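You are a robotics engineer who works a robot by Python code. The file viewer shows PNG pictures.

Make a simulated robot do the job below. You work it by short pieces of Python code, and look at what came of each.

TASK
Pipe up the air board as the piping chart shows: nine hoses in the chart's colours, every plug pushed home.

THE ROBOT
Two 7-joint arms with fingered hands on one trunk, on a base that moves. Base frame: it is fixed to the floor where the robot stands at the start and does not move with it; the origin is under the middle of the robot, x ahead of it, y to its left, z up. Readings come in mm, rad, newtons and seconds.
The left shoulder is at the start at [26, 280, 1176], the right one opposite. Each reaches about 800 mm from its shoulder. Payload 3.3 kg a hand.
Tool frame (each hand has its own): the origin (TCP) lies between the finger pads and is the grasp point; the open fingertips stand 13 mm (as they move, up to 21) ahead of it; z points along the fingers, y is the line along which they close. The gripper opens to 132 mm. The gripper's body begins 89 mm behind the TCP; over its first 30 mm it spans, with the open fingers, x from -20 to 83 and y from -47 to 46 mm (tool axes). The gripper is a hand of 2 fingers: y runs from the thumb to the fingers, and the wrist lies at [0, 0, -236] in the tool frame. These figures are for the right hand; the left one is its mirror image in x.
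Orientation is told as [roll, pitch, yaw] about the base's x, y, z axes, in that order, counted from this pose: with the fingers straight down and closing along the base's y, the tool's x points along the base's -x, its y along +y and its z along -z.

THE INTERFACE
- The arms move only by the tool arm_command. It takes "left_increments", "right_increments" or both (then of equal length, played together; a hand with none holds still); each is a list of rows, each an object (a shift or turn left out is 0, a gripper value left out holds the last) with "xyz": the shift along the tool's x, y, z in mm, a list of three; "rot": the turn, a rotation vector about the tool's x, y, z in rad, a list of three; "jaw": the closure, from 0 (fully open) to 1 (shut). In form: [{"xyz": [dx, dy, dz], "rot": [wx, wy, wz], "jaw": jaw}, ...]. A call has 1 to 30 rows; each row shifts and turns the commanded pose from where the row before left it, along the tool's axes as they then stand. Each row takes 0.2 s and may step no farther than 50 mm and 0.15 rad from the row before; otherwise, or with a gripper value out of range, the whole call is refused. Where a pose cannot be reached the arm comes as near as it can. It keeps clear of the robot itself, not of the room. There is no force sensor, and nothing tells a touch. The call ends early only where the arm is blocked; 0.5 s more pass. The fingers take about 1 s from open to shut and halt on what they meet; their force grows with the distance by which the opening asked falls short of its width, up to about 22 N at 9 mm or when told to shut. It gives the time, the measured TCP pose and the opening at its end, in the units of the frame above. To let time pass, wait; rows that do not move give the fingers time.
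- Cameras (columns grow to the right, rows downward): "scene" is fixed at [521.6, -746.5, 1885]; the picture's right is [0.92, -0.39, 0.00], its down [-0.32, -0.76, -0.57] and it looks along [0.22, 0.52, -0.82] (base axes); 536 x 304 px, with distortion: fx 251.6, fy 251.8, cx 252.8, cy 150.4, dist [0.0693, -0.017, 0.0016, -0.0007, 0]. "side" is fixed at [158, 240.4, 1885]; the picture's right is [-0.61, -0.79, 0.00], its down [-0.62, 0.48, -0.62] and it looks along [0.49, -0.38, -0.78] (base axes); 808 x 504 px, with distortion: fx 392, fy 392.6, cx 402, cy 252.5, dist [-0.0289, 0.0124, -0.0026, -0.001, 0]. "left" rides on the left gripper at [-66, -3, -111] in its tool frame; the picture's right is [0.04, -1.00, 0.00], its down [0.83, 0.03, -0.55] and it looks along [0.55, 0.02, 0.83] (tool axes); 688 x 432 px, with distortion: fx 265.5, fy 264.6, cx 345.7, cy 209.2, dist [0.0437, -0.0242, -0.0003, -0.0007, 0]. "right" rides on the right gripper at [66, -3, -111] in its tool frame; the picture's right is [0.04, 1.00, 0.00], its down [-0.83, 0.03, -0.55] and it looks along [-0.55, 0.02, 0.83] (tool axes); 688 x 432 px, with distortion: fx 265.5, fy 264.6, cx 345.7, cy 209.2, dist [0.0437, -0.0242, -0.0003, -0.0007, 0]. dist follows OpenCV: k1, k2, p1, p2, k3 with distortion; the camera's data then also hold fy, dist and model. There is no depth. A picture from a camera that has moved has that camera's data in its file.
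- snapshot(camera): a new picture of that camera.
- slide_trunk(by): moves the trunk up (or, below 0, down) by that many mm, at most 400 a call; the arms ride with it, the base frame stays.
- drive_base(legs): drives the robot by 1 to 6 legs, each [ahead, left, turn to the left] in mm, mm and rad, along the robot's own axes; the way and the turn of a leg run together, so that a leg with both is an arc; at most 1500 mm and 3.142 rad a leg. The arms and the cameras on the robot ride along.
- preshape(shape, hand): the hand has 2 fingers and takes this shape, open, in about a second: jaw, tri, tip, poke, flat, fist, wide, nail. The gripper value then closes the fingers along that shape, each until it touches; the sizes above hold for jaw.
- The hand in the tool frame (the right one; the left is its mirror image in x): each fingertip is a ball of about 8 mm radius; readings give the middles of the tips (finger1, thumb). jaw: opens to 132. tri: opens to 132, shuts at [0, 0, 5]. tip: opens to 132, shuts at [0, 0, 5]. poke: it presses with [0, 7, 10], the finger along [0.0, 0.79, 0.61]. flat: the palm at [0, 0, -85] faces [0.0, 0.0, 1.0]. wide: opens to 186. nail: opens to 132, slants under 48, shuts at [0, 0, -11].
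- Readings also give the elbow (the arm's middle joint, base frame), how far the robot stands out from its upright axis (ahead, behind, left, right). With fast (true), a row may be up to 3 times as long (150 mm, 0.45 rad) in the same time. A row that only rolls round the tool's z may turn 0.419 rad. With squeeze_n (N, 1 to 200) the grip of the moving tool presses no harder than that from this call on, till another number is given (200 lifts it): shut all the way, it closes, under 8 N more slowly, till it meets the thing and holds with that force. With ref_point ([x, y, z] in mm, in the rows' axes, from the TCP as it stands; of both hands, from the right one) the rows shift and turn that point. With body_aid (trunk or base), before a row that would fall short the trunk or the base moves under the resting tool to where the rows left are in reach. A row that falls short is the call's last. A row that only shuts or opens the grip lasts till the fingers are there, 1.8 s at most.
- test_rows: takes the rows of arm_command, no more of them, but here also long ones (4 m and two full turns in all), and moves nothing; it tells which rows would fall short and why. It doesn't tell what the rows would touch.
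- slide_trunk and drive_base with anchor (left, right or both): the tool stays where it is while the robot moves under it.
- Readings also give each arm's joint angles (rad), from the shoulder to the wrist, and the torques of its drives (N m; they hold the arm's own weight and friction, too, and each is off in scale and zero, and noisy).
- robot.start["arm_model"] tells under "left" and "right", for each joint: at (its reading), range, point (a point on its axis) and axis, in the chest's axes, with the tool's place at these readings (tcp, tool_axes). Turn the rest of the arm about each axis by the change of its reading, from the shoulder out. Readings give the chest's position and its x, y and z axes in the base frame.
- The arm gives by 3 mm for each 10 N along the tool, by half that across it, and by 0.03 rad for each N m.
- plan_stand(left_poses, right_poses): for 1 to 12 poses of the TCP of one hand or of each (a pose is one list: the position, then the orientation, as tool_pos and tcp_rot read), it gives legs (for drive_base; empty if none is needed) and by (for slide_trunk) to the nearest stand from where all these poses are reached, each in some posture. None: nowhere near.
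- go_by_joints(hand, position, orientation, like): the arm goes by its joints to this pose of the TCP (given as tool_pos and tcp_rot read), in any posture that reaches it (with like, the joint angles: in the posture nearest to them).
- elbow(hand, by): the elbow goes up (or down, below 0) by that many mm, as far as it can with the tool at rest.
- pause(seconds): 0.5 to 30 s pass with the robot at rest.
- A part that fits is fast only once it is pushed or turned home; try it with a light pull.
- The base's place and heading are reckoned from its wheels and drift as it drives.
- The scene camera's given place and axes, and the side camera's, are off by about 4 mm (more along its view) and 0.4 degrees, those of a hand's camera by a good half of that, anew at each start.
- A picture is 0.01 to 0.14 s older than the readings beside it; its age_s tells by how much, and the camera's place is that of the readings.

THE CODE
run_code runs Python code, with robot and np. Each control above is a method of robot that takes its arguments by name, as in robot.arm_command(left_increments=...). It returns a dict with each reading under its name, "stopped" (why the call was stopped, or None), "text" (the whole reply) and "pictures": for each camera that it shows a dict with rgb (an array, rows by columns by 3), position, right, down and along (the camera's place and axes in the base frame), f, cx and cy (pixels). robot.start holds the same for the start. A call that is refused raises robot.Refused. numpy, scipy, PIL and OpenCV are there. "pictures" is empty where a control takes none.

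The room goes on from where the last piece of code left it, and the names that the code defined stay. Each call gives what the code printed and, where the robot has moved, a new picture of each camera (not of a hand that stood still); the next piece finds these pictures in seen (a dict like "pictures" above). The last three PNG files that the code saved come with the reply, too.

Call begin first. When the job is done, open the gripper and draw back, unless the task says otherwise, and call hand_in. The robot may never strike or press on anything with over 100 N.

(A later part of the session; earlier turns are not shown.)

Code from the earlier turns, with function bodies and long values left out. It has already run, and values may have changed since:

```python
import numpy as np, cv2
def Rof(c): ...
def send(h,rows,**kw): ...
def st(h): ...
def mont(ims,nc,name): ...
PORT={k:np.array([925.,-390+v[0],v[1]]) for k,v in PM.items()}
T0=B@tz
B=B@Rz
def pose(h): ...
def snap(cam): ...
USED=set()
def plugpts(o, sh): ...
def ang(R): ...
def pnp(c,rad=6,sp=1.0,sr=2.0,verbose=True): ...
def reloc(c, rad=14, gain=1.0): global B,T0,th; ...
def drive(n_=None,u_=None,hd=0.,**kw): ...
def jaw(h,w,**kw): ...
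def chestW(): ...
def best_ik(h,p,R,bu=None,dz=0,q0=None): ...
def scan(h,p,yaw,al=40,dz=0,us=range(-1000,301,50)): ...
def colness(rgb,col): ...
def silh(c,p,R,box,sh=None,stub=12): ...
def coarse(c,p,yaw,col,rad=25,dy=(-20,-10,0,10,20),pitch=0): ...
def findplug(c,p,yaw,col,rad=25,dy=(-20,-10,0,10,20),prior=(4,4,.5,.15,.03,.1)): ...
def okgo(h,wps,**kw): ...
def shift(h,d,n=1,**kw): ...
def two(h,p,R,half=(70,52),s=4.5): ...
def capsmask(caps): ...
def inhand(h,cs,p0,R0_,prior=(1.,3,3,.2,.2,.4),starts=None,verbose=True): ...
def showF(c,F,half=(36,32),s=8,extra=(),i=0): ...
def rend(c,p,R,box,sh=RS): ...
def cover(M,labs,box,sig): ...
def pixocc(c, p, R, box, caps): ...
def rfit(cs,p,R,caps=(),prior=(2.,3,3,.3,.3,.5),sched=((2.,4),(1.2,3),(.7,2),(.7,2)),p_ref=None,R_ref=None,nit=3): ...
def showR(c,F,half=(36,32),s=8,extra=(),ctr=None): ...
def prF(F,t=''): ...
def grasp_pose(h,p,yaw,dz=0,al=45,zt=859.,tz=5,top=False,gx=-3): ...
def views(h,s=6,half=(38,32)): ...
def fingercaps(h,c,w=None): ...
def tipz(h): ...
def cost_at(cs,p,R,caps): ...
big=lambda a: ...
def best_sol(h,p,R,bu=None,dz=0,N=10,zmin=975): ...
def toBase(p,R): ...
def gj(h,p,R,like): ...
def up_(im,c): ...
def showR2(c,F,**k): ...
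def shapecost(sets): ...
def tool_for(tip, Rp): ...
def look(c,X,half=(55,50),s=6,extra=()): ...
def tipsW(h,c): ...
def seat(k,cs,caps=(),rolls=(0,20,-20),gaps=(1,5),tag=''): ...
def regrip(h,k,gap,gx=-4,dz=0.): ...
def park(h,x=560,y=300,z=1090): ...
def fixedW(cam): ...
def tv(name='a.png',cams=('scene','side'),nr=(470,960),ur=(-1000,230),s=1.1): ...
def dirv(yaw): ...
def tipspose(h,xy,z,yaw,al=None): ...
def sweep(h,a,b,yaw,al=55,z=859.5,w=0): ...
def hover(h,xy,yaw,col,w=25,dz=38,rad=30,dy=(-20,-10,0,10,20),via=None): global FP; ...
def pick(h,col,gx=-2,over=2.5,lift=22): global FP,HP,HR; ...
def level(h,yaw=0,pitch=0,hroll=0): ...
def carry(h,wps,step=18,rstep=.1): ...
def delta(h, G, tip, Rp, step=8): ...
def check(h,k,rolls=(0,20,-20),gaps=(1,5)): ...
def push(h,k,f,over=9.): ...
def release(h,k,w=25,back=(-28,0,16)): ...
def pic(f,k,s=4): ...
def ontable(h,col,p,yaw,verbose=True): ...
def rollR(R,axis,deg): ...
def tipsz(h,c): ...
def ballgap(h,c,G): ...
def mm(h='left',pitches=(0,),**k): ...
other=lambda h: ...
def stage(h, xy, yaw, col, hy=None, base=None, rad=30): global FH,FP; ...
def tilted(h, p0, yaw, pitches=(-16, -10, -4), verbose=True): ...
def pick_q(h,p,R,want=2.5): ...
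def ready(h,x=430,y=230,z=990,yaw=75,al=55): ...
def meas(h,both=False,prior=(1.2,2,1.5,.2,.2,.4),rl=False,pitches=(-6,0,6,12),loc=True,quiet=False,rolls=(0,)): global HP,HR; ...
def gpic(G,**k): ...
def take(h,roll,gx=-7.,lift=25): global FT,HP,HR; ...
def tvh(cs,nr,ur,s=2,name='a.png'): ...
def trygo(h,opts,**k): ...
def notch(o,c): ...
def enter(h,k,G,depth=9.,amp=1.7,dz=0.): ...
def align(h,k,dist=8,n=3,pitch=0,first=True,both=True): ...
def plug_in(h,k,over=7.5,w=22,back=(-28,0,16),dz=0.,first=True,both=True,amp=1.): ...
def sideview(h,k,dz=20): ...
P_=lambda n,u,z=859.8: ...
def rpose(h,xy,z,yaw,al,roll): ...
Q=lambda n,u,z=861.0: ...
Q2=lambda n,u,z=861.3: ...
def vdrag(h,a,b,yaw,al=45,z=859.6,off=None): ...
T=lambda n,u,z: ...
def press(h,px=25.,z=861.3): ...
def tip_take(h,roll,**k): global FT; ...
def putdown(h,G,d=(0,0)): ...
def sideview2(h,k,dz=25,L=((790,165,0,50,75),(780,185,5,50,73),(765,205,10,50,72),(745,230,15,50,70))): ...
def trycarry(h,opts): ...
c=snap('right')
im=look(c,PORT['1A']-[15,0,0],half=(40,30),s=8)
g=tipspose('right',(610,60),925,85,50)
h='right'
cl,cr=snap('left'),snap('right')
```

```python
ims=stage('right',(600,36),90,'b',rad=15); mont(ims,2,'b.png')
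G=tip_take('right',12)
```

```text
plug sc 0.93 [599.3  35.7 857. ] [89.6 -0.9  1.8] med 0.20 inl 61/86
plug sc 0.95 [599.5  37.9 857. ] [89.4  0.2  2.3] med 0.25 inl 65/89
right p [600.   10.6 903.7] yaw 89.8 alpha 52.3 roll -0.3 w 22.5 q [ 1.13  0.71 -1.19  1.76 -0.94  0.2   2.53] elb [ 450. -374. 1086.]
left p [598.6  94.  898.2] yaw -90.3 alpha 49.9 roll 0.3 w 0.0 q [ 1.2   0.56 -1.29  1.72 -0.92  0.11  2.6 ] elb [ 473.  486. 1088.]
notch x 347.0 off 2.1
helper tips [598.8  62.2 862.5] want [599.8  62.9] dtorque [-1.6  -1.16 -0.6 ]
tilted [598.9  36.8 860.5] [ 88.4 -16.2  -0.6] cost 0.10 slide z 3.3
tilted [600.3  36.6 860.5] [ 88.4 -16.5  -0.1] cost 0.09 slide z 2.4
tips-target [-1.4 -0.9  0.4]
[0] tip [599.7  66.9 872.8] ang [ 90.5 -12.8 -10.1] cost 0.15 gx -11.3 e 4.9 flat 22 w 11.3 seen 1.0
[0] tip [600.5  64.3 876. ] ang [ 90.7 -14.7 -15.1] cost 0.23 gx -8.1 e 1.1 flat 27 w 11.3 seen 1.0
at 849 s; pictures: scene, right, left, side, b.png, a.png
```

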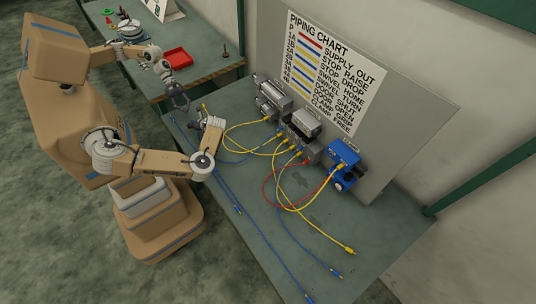

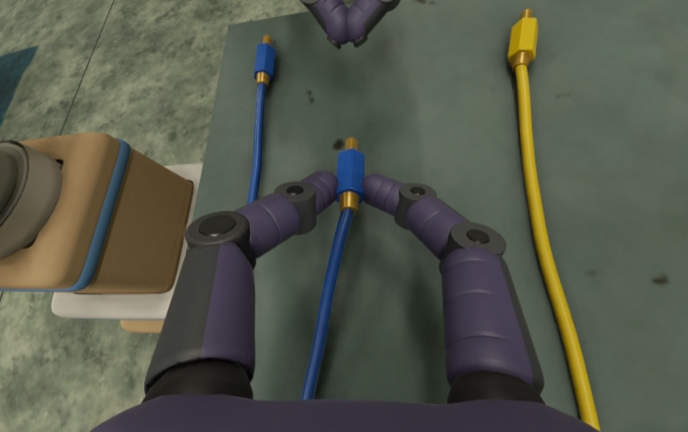

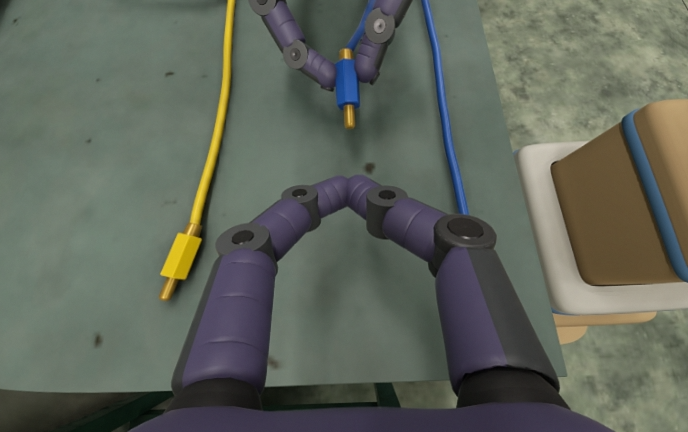

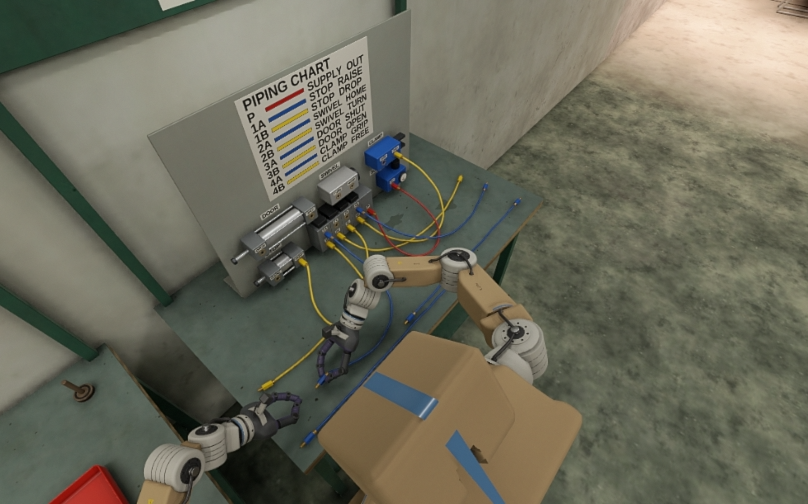

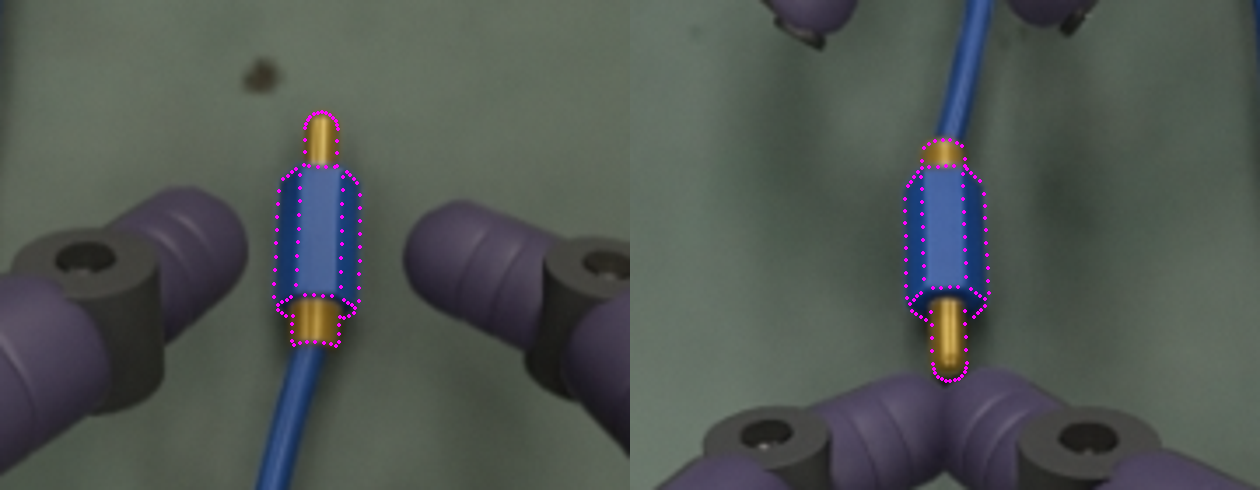

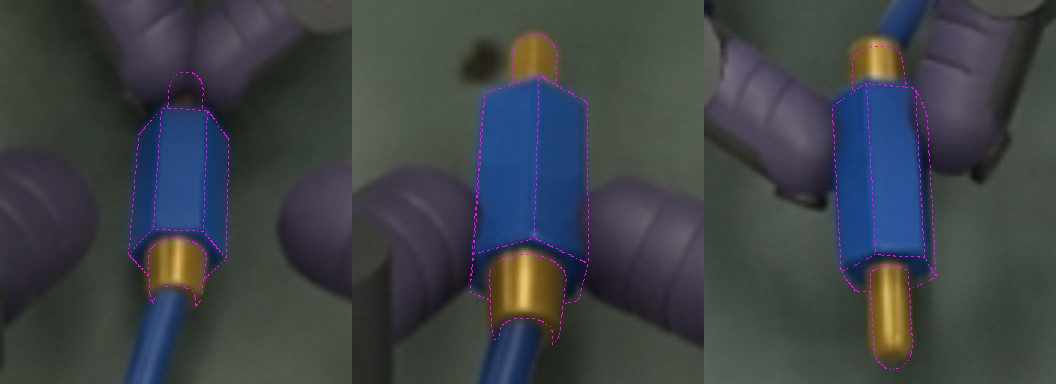

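```python
ready('left',430,270,1010)
carry('right',[(620,40,930,85),(690,40,980,70)])
drive(250,110)
G=meas('right',pitches=(0,5),loc=False)
trycarry('right',[[(810,-10,965,32),(848,-90,932,0)],[(830,10,955,45),(850,-50,945,18),(852,-90,930,0)]])
sideview('right','RAISE',dz=25)
G=meas('right',rl=True,pitches=(0,5)); mont([gpic(G)],1,'a.png')
```

```text
left p [ 632.2  351.2 1010.4] yaw -75.0 alpha 55.1 roll -0.2 w 0.0 q [ 1.31  1.22 -1.1   1.72 -1.05  0.6   2.52] elb [ 348.  619. 1160.]
right p [685.4  29.3 982.4] yaw 70.9 alpha 67.3 roll -0.2 w 11.3 q [ 1.04  0.7  -1.    1.75 -0.72  0.07  2.7 ] elb [ 441. -374. 1071.]
STOPPED: stopped in leg 1: the robot was blocked (the scanner: something stands in the base's way); the commanded pose is now the measured one
base [238.7 100.5  -0. ]
[0] tip [739.4  87.8 977.8] ang [ 69.4   2.  -24.4] cost 0.21 gx -10.0 e 3.4 flat 25 w 11.3 seen 1.0
right p [833.7 -87.8 938.4] yaw 1.2 alpha 65.3 roll -0.1 w 12.0 q [ 0.8   0.54 -1.1   1.83  0.25 -1.16  2.51] elb [ 461. -314. 1003.]
left p [798.  103.4 934.6] yaw -62.1 alpha 74.8 roll 0.0 w 49.5 q [ 0.97  0.46 -1.12  1.4  -0.39  0.08  2.52] elb [ 498.  484. 1032.]
pnp right 4 d [ 2.3 -5.8  1.4  0.1  4.  -4.3] rms 0.02
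reloc: too few
[4] tip [876.4 -95.5 933.5] ang [  1.4  -1.6 -24.4] cost 0.21 gx -9.3 e 2.1 flat 25 w 12.0 seen 1.0
at 864 s; pictures: scene, right, left, side, a.png
```

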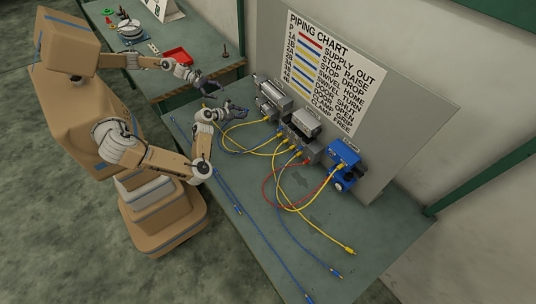

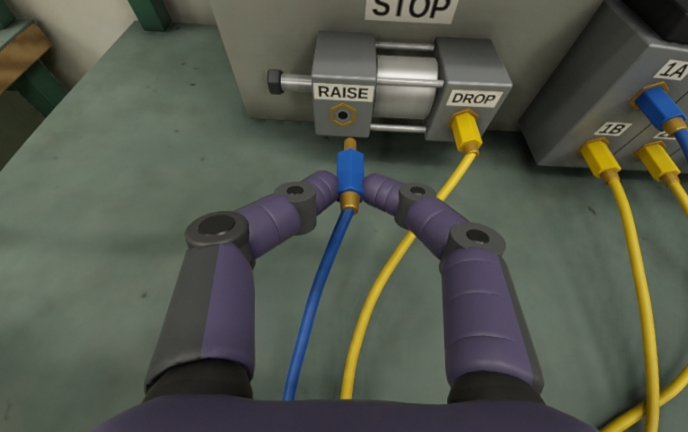

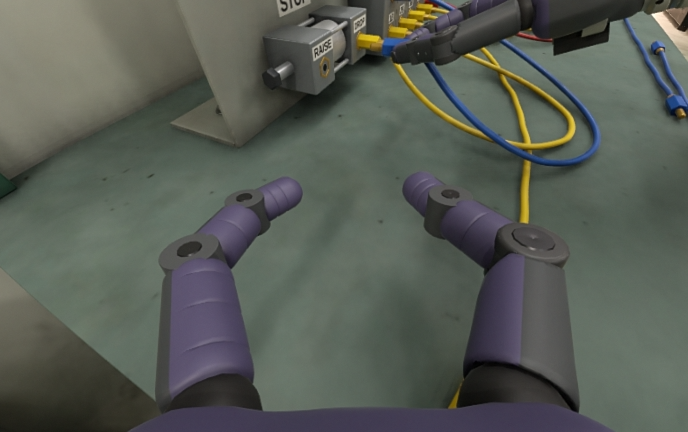

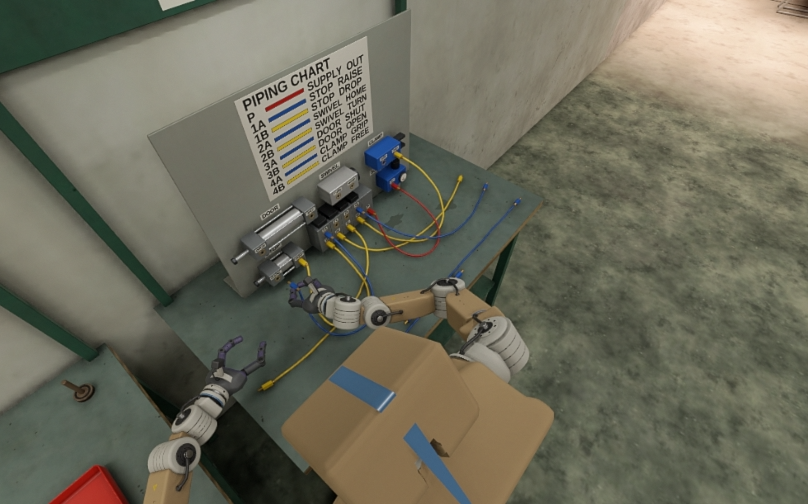

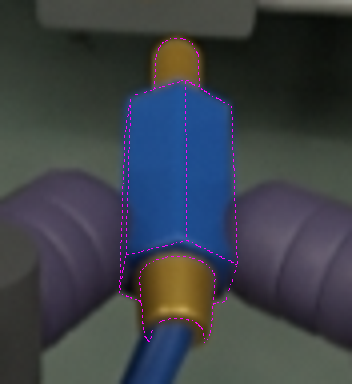

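```python
open('lib16.py','w').write('''
def reloc_t(c,rad=14):
    global T0
    c1=pnp(c,rad,8,4)
    if c1['np']<2: print('too few');return c1
    piv=np.mean([PORT[k.upper()] for k in c1['ks']],0);Rd=Rof(c1)@Rof(c).T
    mid=.5*(piv+c1['position']);t=mid-(c['position']+Rd.T@(mid-c1['position']));t[2]=0;T0=T0-B@t;print('t',t.round(1),c1['ks']);return c1
def al_show(h,k,first=False):
    G=align(h,k,first=first,n=3,both=True);print([c.get('ks') for c in G['cs']])
    mont([gpic(G,extra=[PORT[k]],ctr=G['tip'],s=7),showR2(G['cs'][1],G,s=7,half=(44,48),extra=[PORT[k]])],2,'a.png');return G
''');exec(compile(open('lib16.py').read(),'lib16.py','exec'))
reloc_t(snap('right'))
G=al_show('right','RAISE')
```

```text
pnp right 4 d [ 2.  -5.8  1.   0.1  1.5 -4.3] rms 0.03
t [ 1.7 -6.1  0. ] ['RAISE', 'raise', 'drop', '1b']
[4] tip [874.7 -95.5 934.4] ang [  1.4  -2.9 -28.2] cost 0.25 gx -7.6 e 0.2 flat 28 w 12.0 seen 1.0
[3] tip [917.3 -89.4 909. ] ang [  0.4   0.  -25.6] cost 0.22 gx -7.9 e 0.5 flat 26 w 12.0 seen 1.0
[['RAISE', 'raise', 'drop'], ['RAISE']]
at 866 s; pictures: scene, right, side, a.png
```

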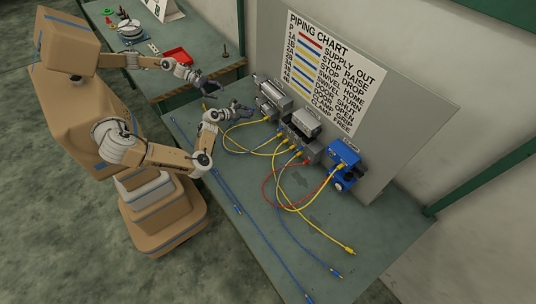

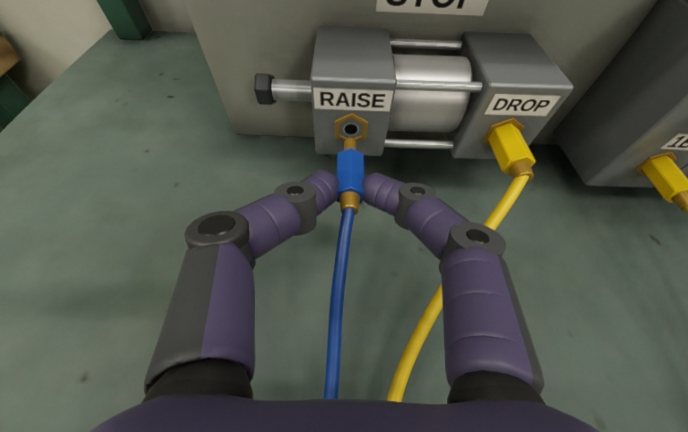

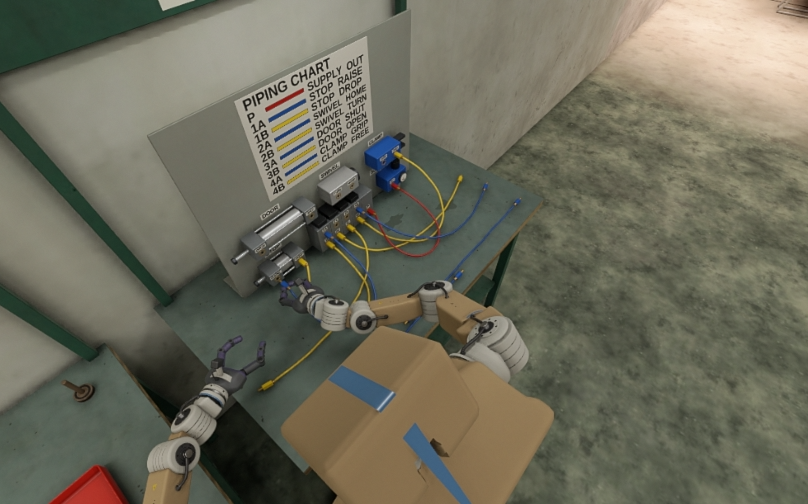

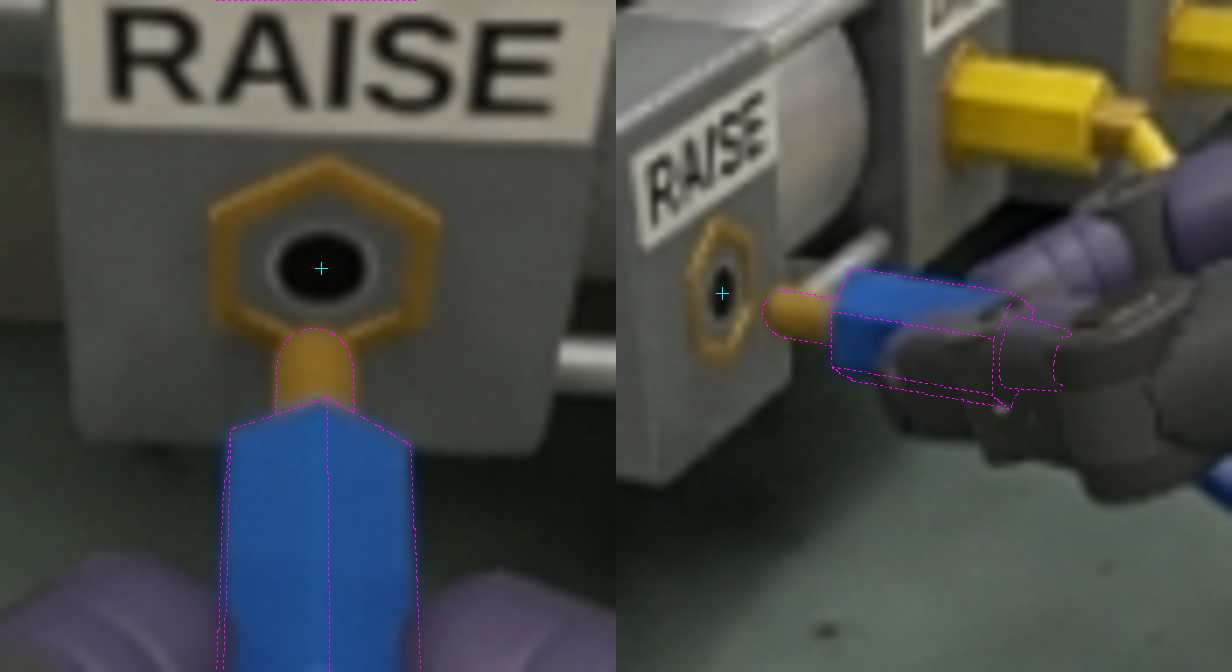

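```python
plug_in('right','RAISE',first=False)
```

```text
[3] tip [917.4 -89.3 909. ] ang [  0.4   0.1 -25.5] cost 0.24 gx -7.9 e 0.6 flat 26 w 12.0 seen 1.0
[2] RAISE gap 13.9 off [-0.6 -0. ] ang [ -2.4  -0.1 -21.7] cost 0.22
    tips-port [-33.6   1.3   0. ] w 12.2
did not enter cleanly
right p [888.2 -88.7 911.2] yaw -0.2 alpha 67.9 roll -0.1 w 12.2 q [ 0.86  0.42 -1.16  1.5   0.31 -0.96  2.52] elb [ 476. -278. 1006.]
at 870 s; pictures: scene, right, side, a.png
```

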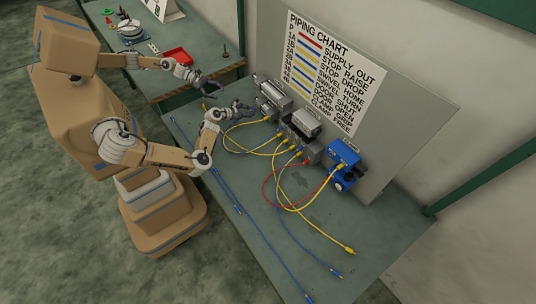

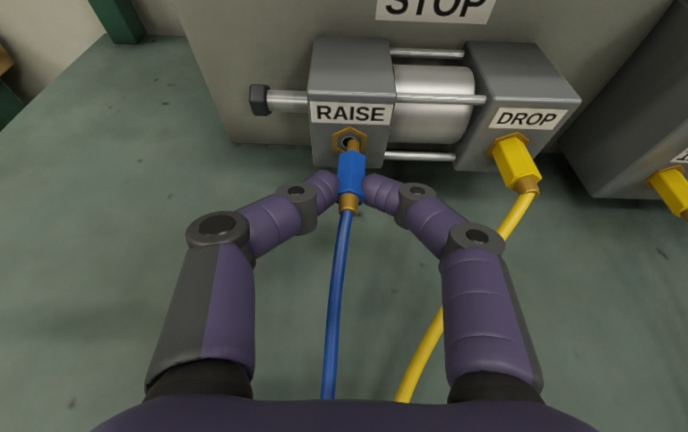

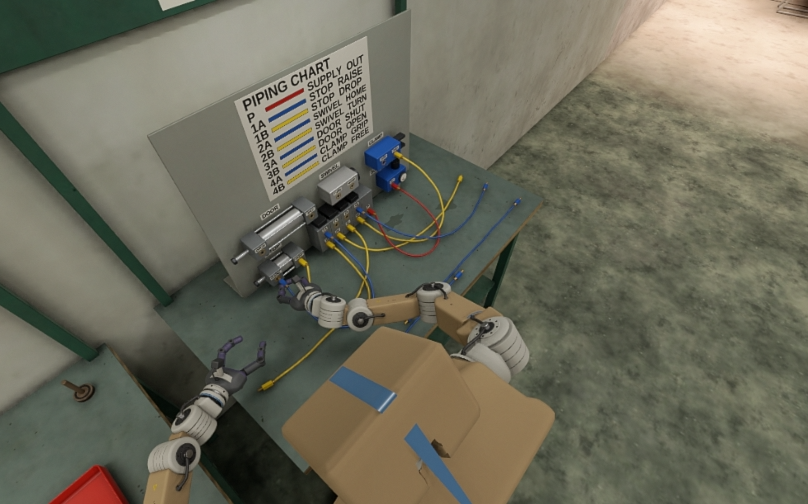

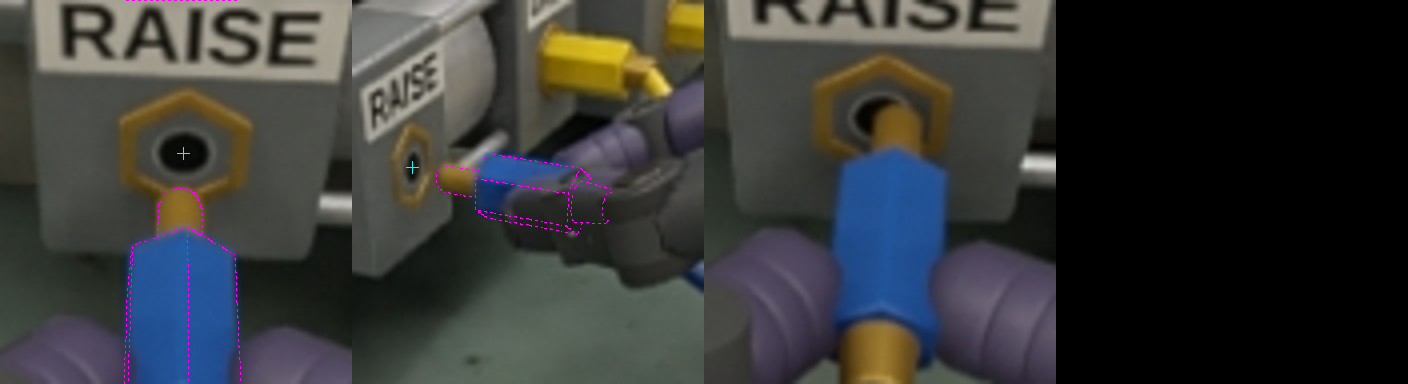

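```python
shift('right',[-12,0,0],3)
G=align('right','RAISE',dist=3.,first=False,n=4,both=True)
k='RAISE';mont([gpic(G,extra=[PORT[k]],ctr=G['tip'],s=7),showR2(G['cs'][1],G,s=7,half=(44,48),extra=[PORT[k]])],2,'a.png')
```

```text
[3] tip [920.9 -90.2 909.2] ang [ -1.9   0.9 -24.6] cost 0.26 gx -8.2 e 1.1 flat 25 w 11.6 seen 1.0
[2] tip [921.8 -90.1 910.5] ang [ -0.3   0.1 -26.9] cost 0.26 gx -8.0 e 0.8 flat 27 w 11.6 seen 1.0
at 873 s; pictures: scene, right, side, a.png
```

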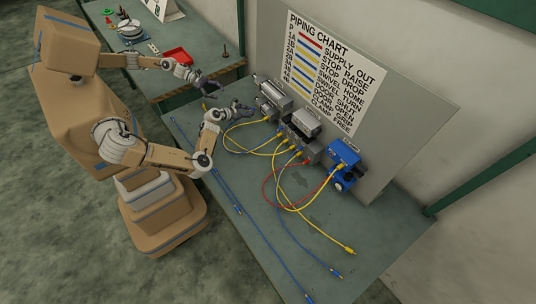

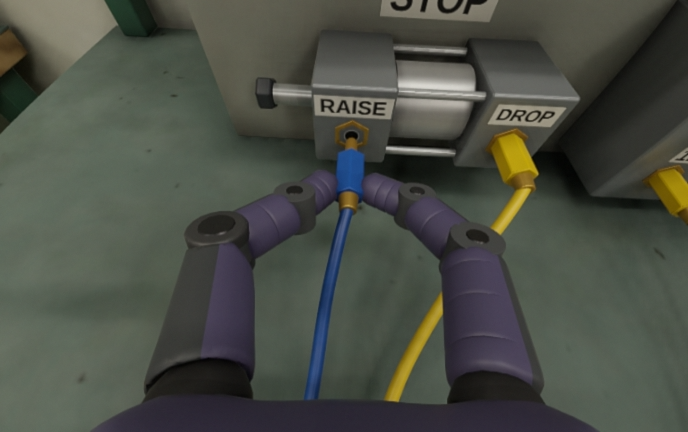

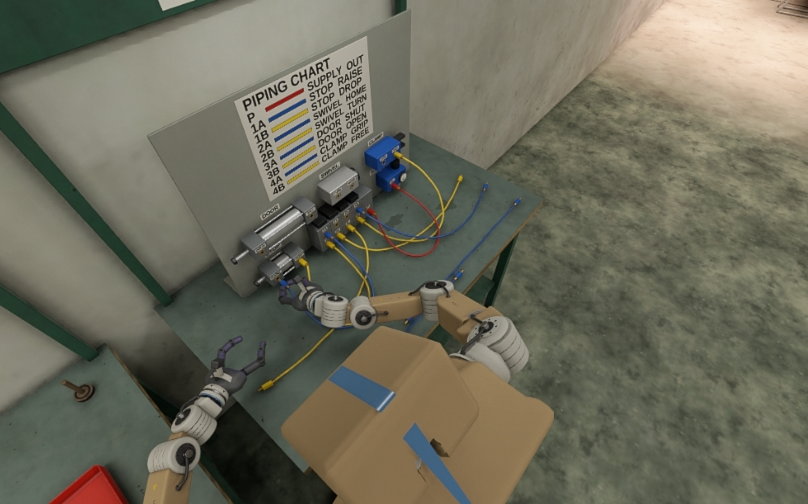

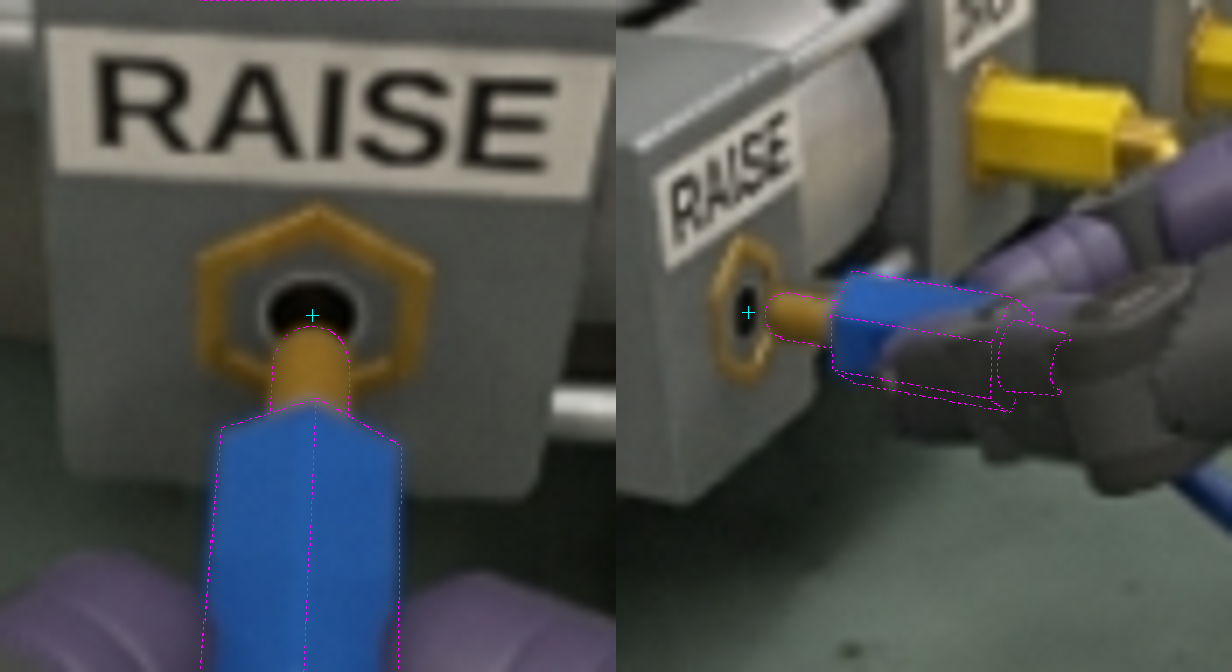

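```python
open('lib17.py','w').write('''
def finish(h,k,G,over=7.5,w=22,back=(-28,0,16),depth=9.):
    ims=[gpic(G,extra=[PORT[k]],ctr=G['tip']),showR2(G['cs'][1],G,s=4,half=(44,48),extra=[PORT[k]])]
    try:
        e=PORT[k]-G['tip']
        if np.abs(e[1:]).max()>1.2: print('not lined up');return
        R=pose(h)[1];L=e[0]+depth;N=int(np.ceil(L/2.5))
        send(h,[{'xyz':list(map(float,R.T@np.array([L/N,.7*e[1]*(i==0),.7*e[2]*(i==0)])))} for i in range(N)])
        f=check(h,k,rolls=(ang(G['R'])[2],),gaps=(5.5,9,13));ims.append(pic(f,k))
        if f['gap']>10.5 or abs(ang(f['R'])[0])>4: print('did not enter cleanly');return
        L=f['gap']+over;shift(h,[L,0,0],int(L/3)+1);f=check(h,k,rolls=(ang(f['R'])[2],),gaps=(.5,3))
        if f['gap']>.85:
            shift(h,[3,0,0],1);f=check(h,k,rolls=(ang(f['R'])[2],),gaps=(.5,3))
        shift(h,[-5,0,0],2)
        f=release(h,k,w,back);ims.append(pic(f,k))
        if f['gap']<1.0: USED.add(k)
    finally: mont(ims,4,'a.png');st(h)
def plug2(h,k,first=False,**kw):
    align(h,k,dist=10.,first=first,n=1,both=True);G=align(h,k,dist=3.5,first=False,n=4,both=True);finish(h,k,G,**kw)
''');exec(compile(open('lib17.py').read(),'lib17.py','exec'))
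finish('right','RAISE',G)
```

```text
[2] RAISE gap 8.8 off [-0.3 -0. ] ang [  1.6  -1.3 -23.8] cost 0.18
    tips-port [-29.9   1.    1.2] w 12.3
[2] RAISE gap 0.0 off [-0.1 -0. ] ang [  1.2  -0.7 -23.6] cost 0.22
    tips-port [-18.8   1.5   0.2] w 12.7
[3] RAISE gap 0.1 off [-0.1  0.1] ang [  0.1  -0.9 -29.2] cost 0.15
    tips-port [-44.7  -0.4  18.5] w 22.0
right p [876.1 -91.  930.4] yaw 1.3 alpha 67.3 roll -0.0 w 22.0 q [ 0.85  0.47 -1.11  1.62  0.21 -1.02  2.54] elb [ 476. -294. 1005.]
at 879 s; pictures: scene, right, side, a.png
```

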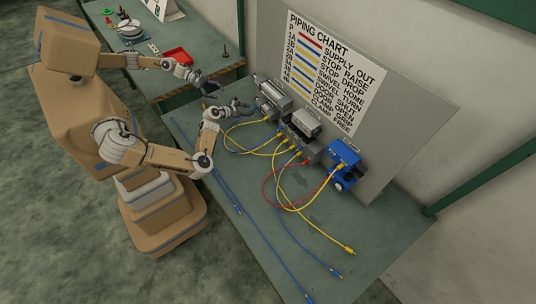

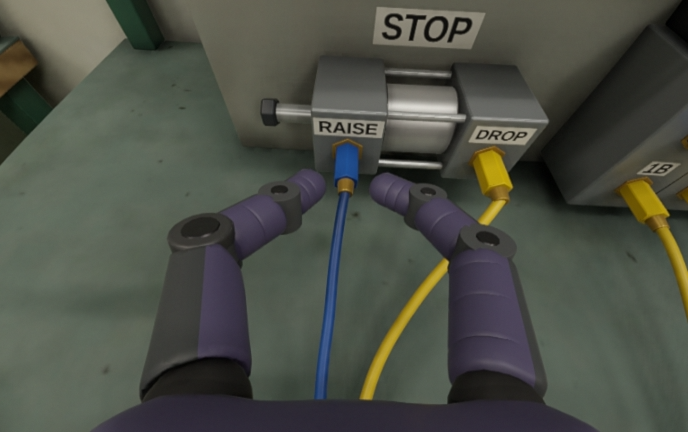

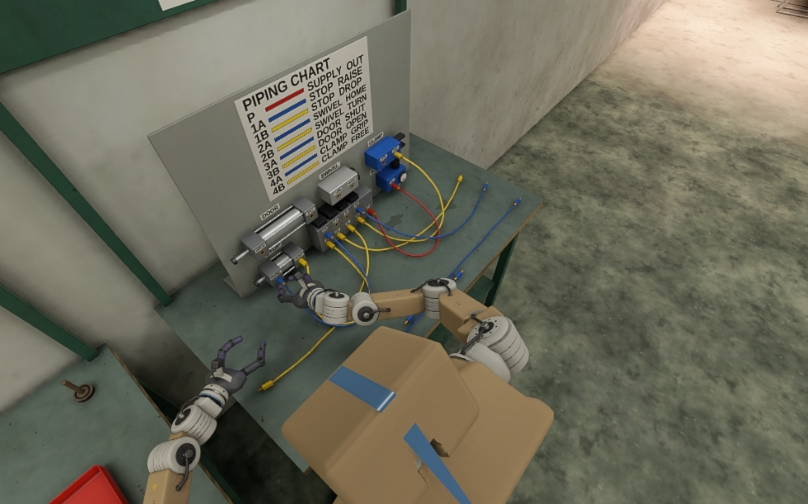

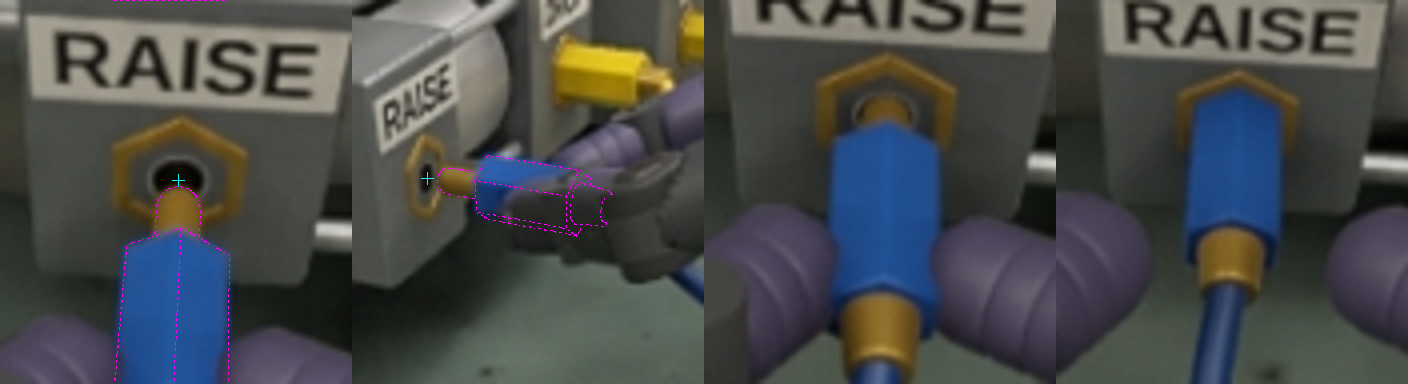

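```python
shift('right',[-40,0,50],2)
c=snap('left');im=look(c,PORT['RAISE']-[15,0,0],half=(40,30),s=8);mont([im],1,'b.png')
ready('right',400,260,1020); ready('left',400,270,1020)
drive(215,100);drive(195,-330)
h='left';g=tipspose(h,(560,-290),925,-90,48);trygo(h,[[(g[0]+[0,0,v],g[1]),g] for v in(45,20,0)])
cl,cr=snap('left'),snap('right')
tvh([cl,cr],(480,720),(-650,-150),s=2.2)
```

```text
right p [ 641.3 -165.6 1018.8] yaw 74.9 alpha 55.1 roll 0.2 w 22.0 q [ 0.87  1.15 -0.43  1.87 -1.31  0.47  2.56] elb [ 380. -444. 1116.]
left p [ 641.4  363.9 1019.7] yaw -74.7 alpha 55.2 roll 0.2 w 49.8 q [ 1.23  1.34 -1.    1.9  -0.99  0.6   2.62] elb [ 360.  656. 1160.]
base [216.99  97.9   -0.  ]
base [ 190.99 -329.44   -0.01]
at 891 s; pictures: scene, right, left, side, b.png, a.png
```

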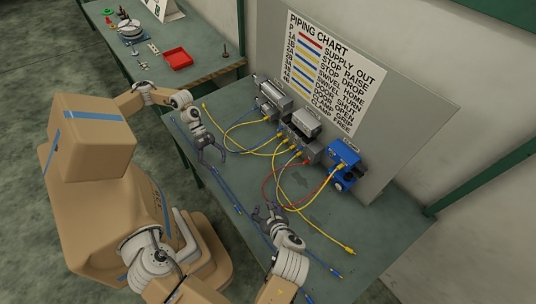

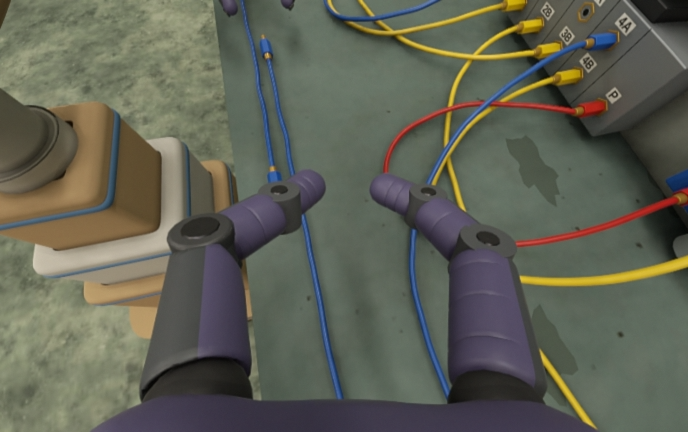

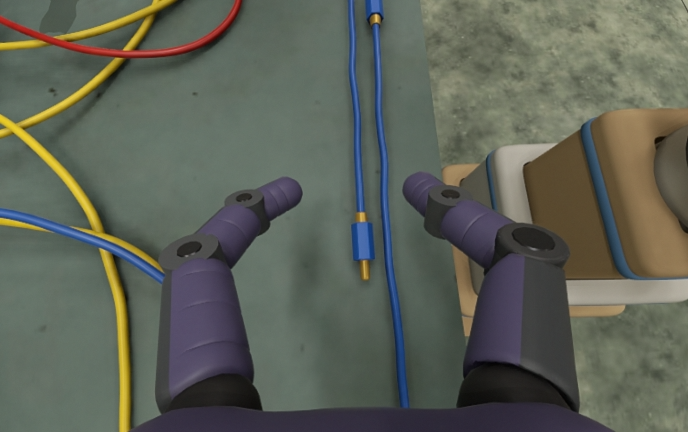

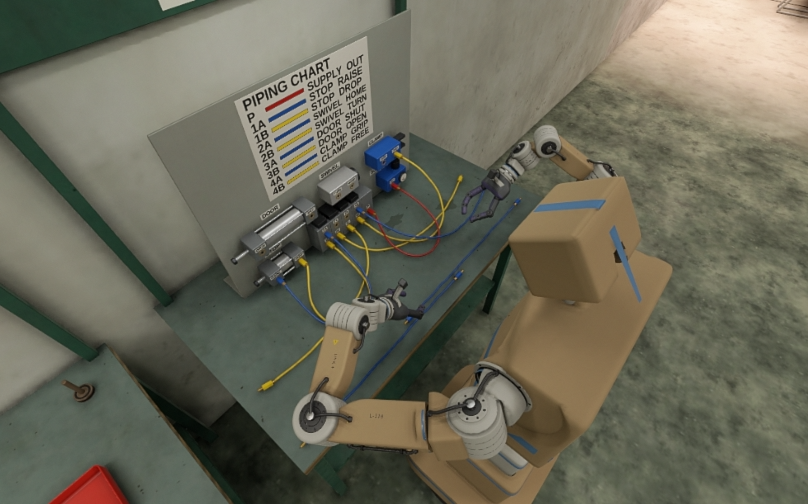

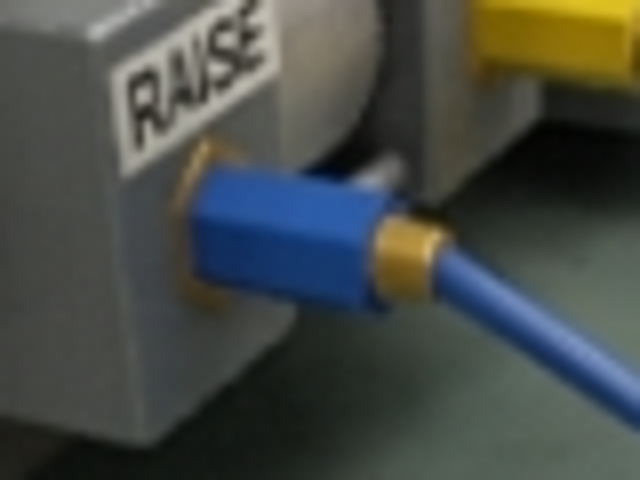

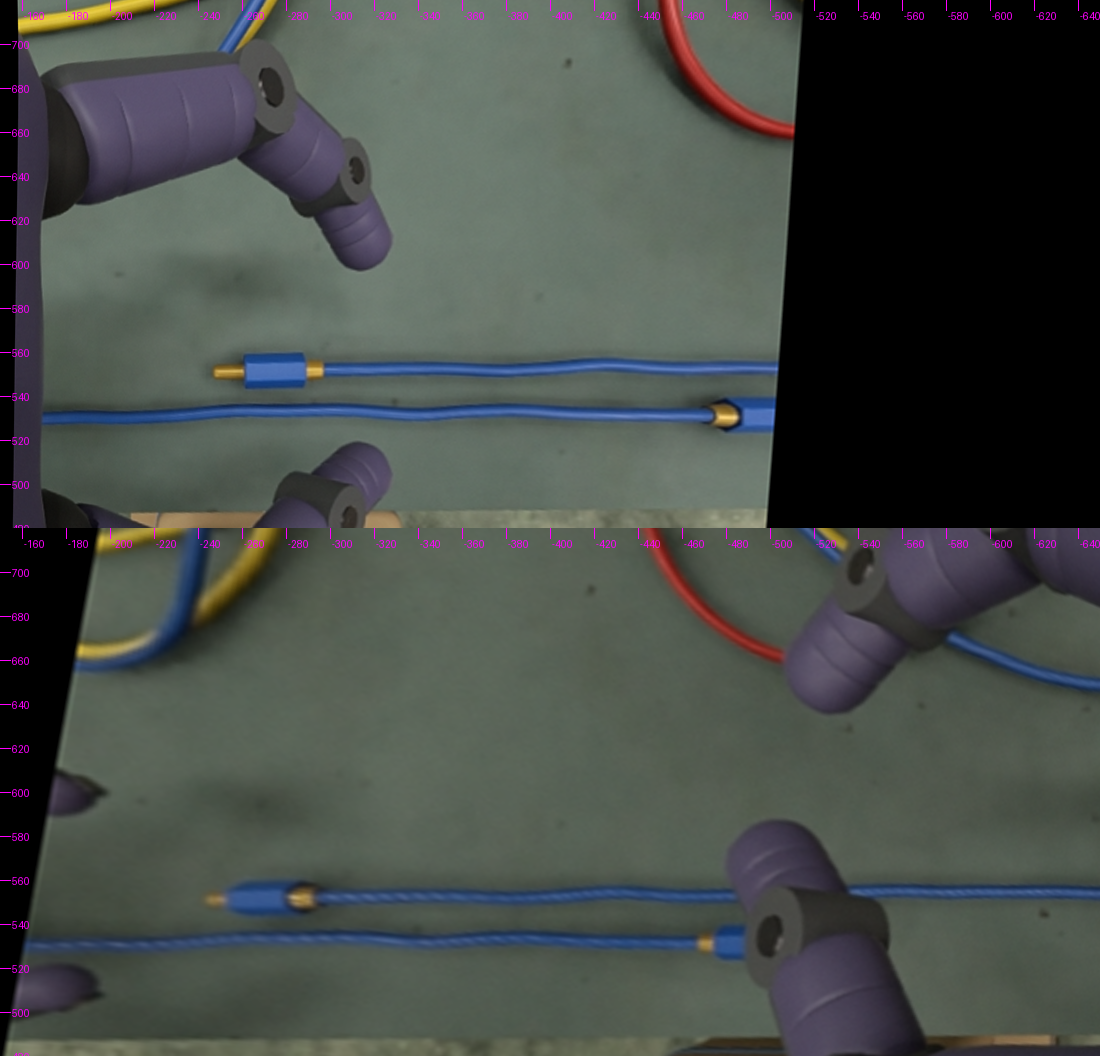

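```python
open('lib18.py','w').write('''
def vdrag(h,pts,yaw,al=45,z=859.6):
    T=lambda xy,z_:tipspose(h,xy,z_,yaw,al);a=pts[0]
    jaw(h,0,squeeze_n=10);okgo(h,[T(a,885)],fine=1)
    c=pnp(snap(h),verbose=False);o=tipsW(h,c)-[a[0],a[1],885];print('off',o.round(1))
    P=[np.array(p)-o[:2] for p in pts];z=z-o[2]
    okgo(h,[(*T(P[0],z+8),10),(*T(P[0],z),3)]+[(*T(p,z),7) for p in P[1:]]+[(*T(P[-1],905),15)])
''');exec(compile(open('lib18.py').read(),'lib18.py','exec'))
vdrag('left',[(552.5,-335),(582,-337),(584,-368)],-90)
okgo(h,[tipspose(h,(585,-240),925,-90,50)])
cl,cr=snap('left'),snap('right')
tvh([cl,cr],(480,720),(-650,-150),s=2.2)
```

```text
off [ 1.5 -0.2  0.5]
at 900 s; pictures: scene, left, side, a.png
```

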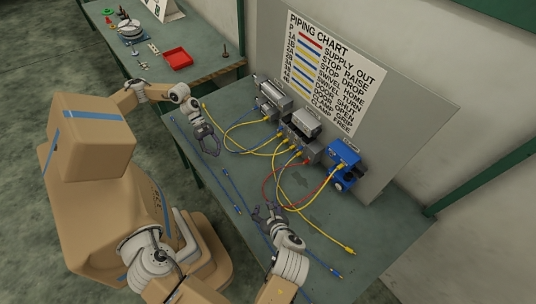

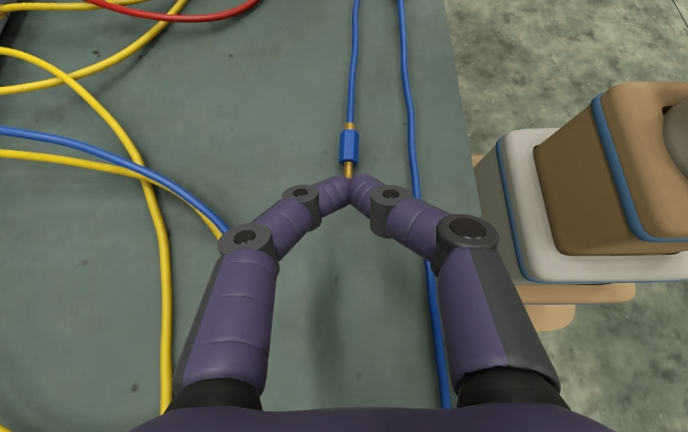

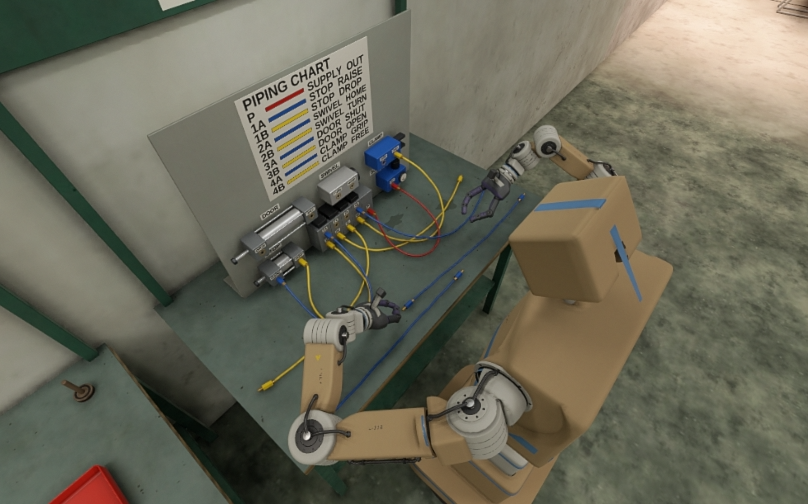

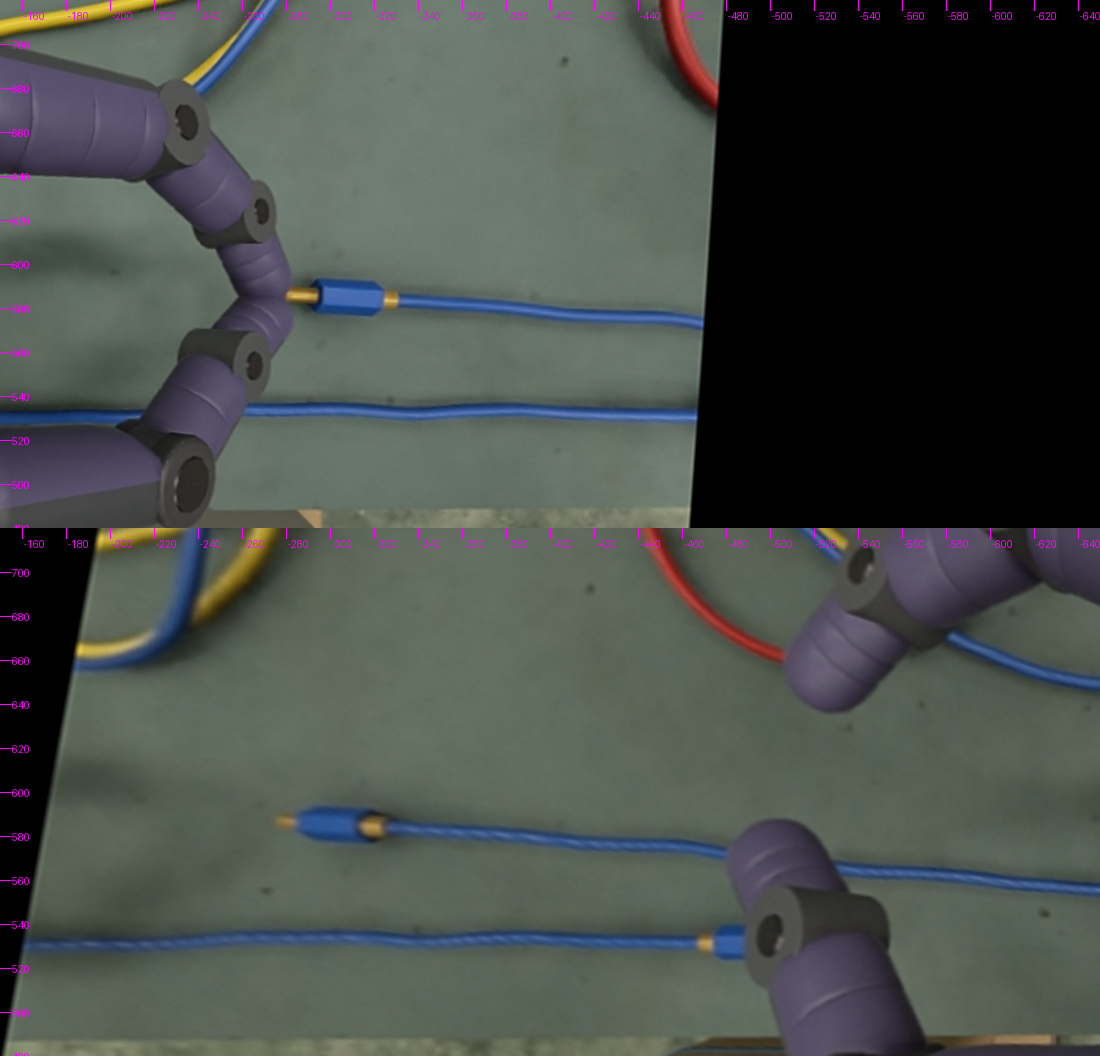

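```python
ims=stage('right',(585,-306),87,'b',rad=15); mont(ims,2,'b.png')
G=tip_take('right',12)
```

```text
plug sc 0.95 [ 585.1 -306.8  857. ] [86.8 -0.9  1. ] med 0.20 inl 70/96
plug sc 0.97 [ 584.4 -305.9  857. ] [87.  -1.  -0.3] med 0.22 inl 62/87
right p [ 583.5 -330.8  902.5] yaw 87.0 alpha 52.0 roll 0.0 w 22.0 q [ 0.98  0.45 -0.94  1.72 -1.14 -0.07  2.55] elb [ 439. -717. 1035.]
left p [ 589.2 -249.   897.1] yaw -93.6 alpha 49.9 roll -0.1 w 0.0 q [ 1.18  0.71 -1.21  1.7  -1.02  0.27  2.45] elb [ 442.  121. 1089.]
notch x 349.5 off 0.8
helper tips [ 586.1 -280.   862.1] want [ 585.7 -281. ] dtorque [-2.11 -0.84 -0.57]
tilted [ 584.8 -305.8  860.5] [ 86.6 -16.2  -0.3] cost 0.09 slide z 2.9
tilted [ 584.6 -304.9  860.5] [ 86.1 -16.6  -0.4] cost 0.10 slide z 2.0
tips-target [ 0.2 -1.6  0.7]
[0] tip [ 587.  -275.4  877.7] ang [ 87.  -10.8  -6.7] cost 0.14 gx -9.1 e 2.5 flat 19 w 11.6 seen 1.0
[0] tip [ 587.4 -276.6  879. ] ang [ 87.2 -12.1  -7.9] cost 0.17 gx -7.6 e 0.7 flat 20 w 11.6 seen 1.0
at 914 s; pictures: scene, right, left, side, b.png, a.png
```

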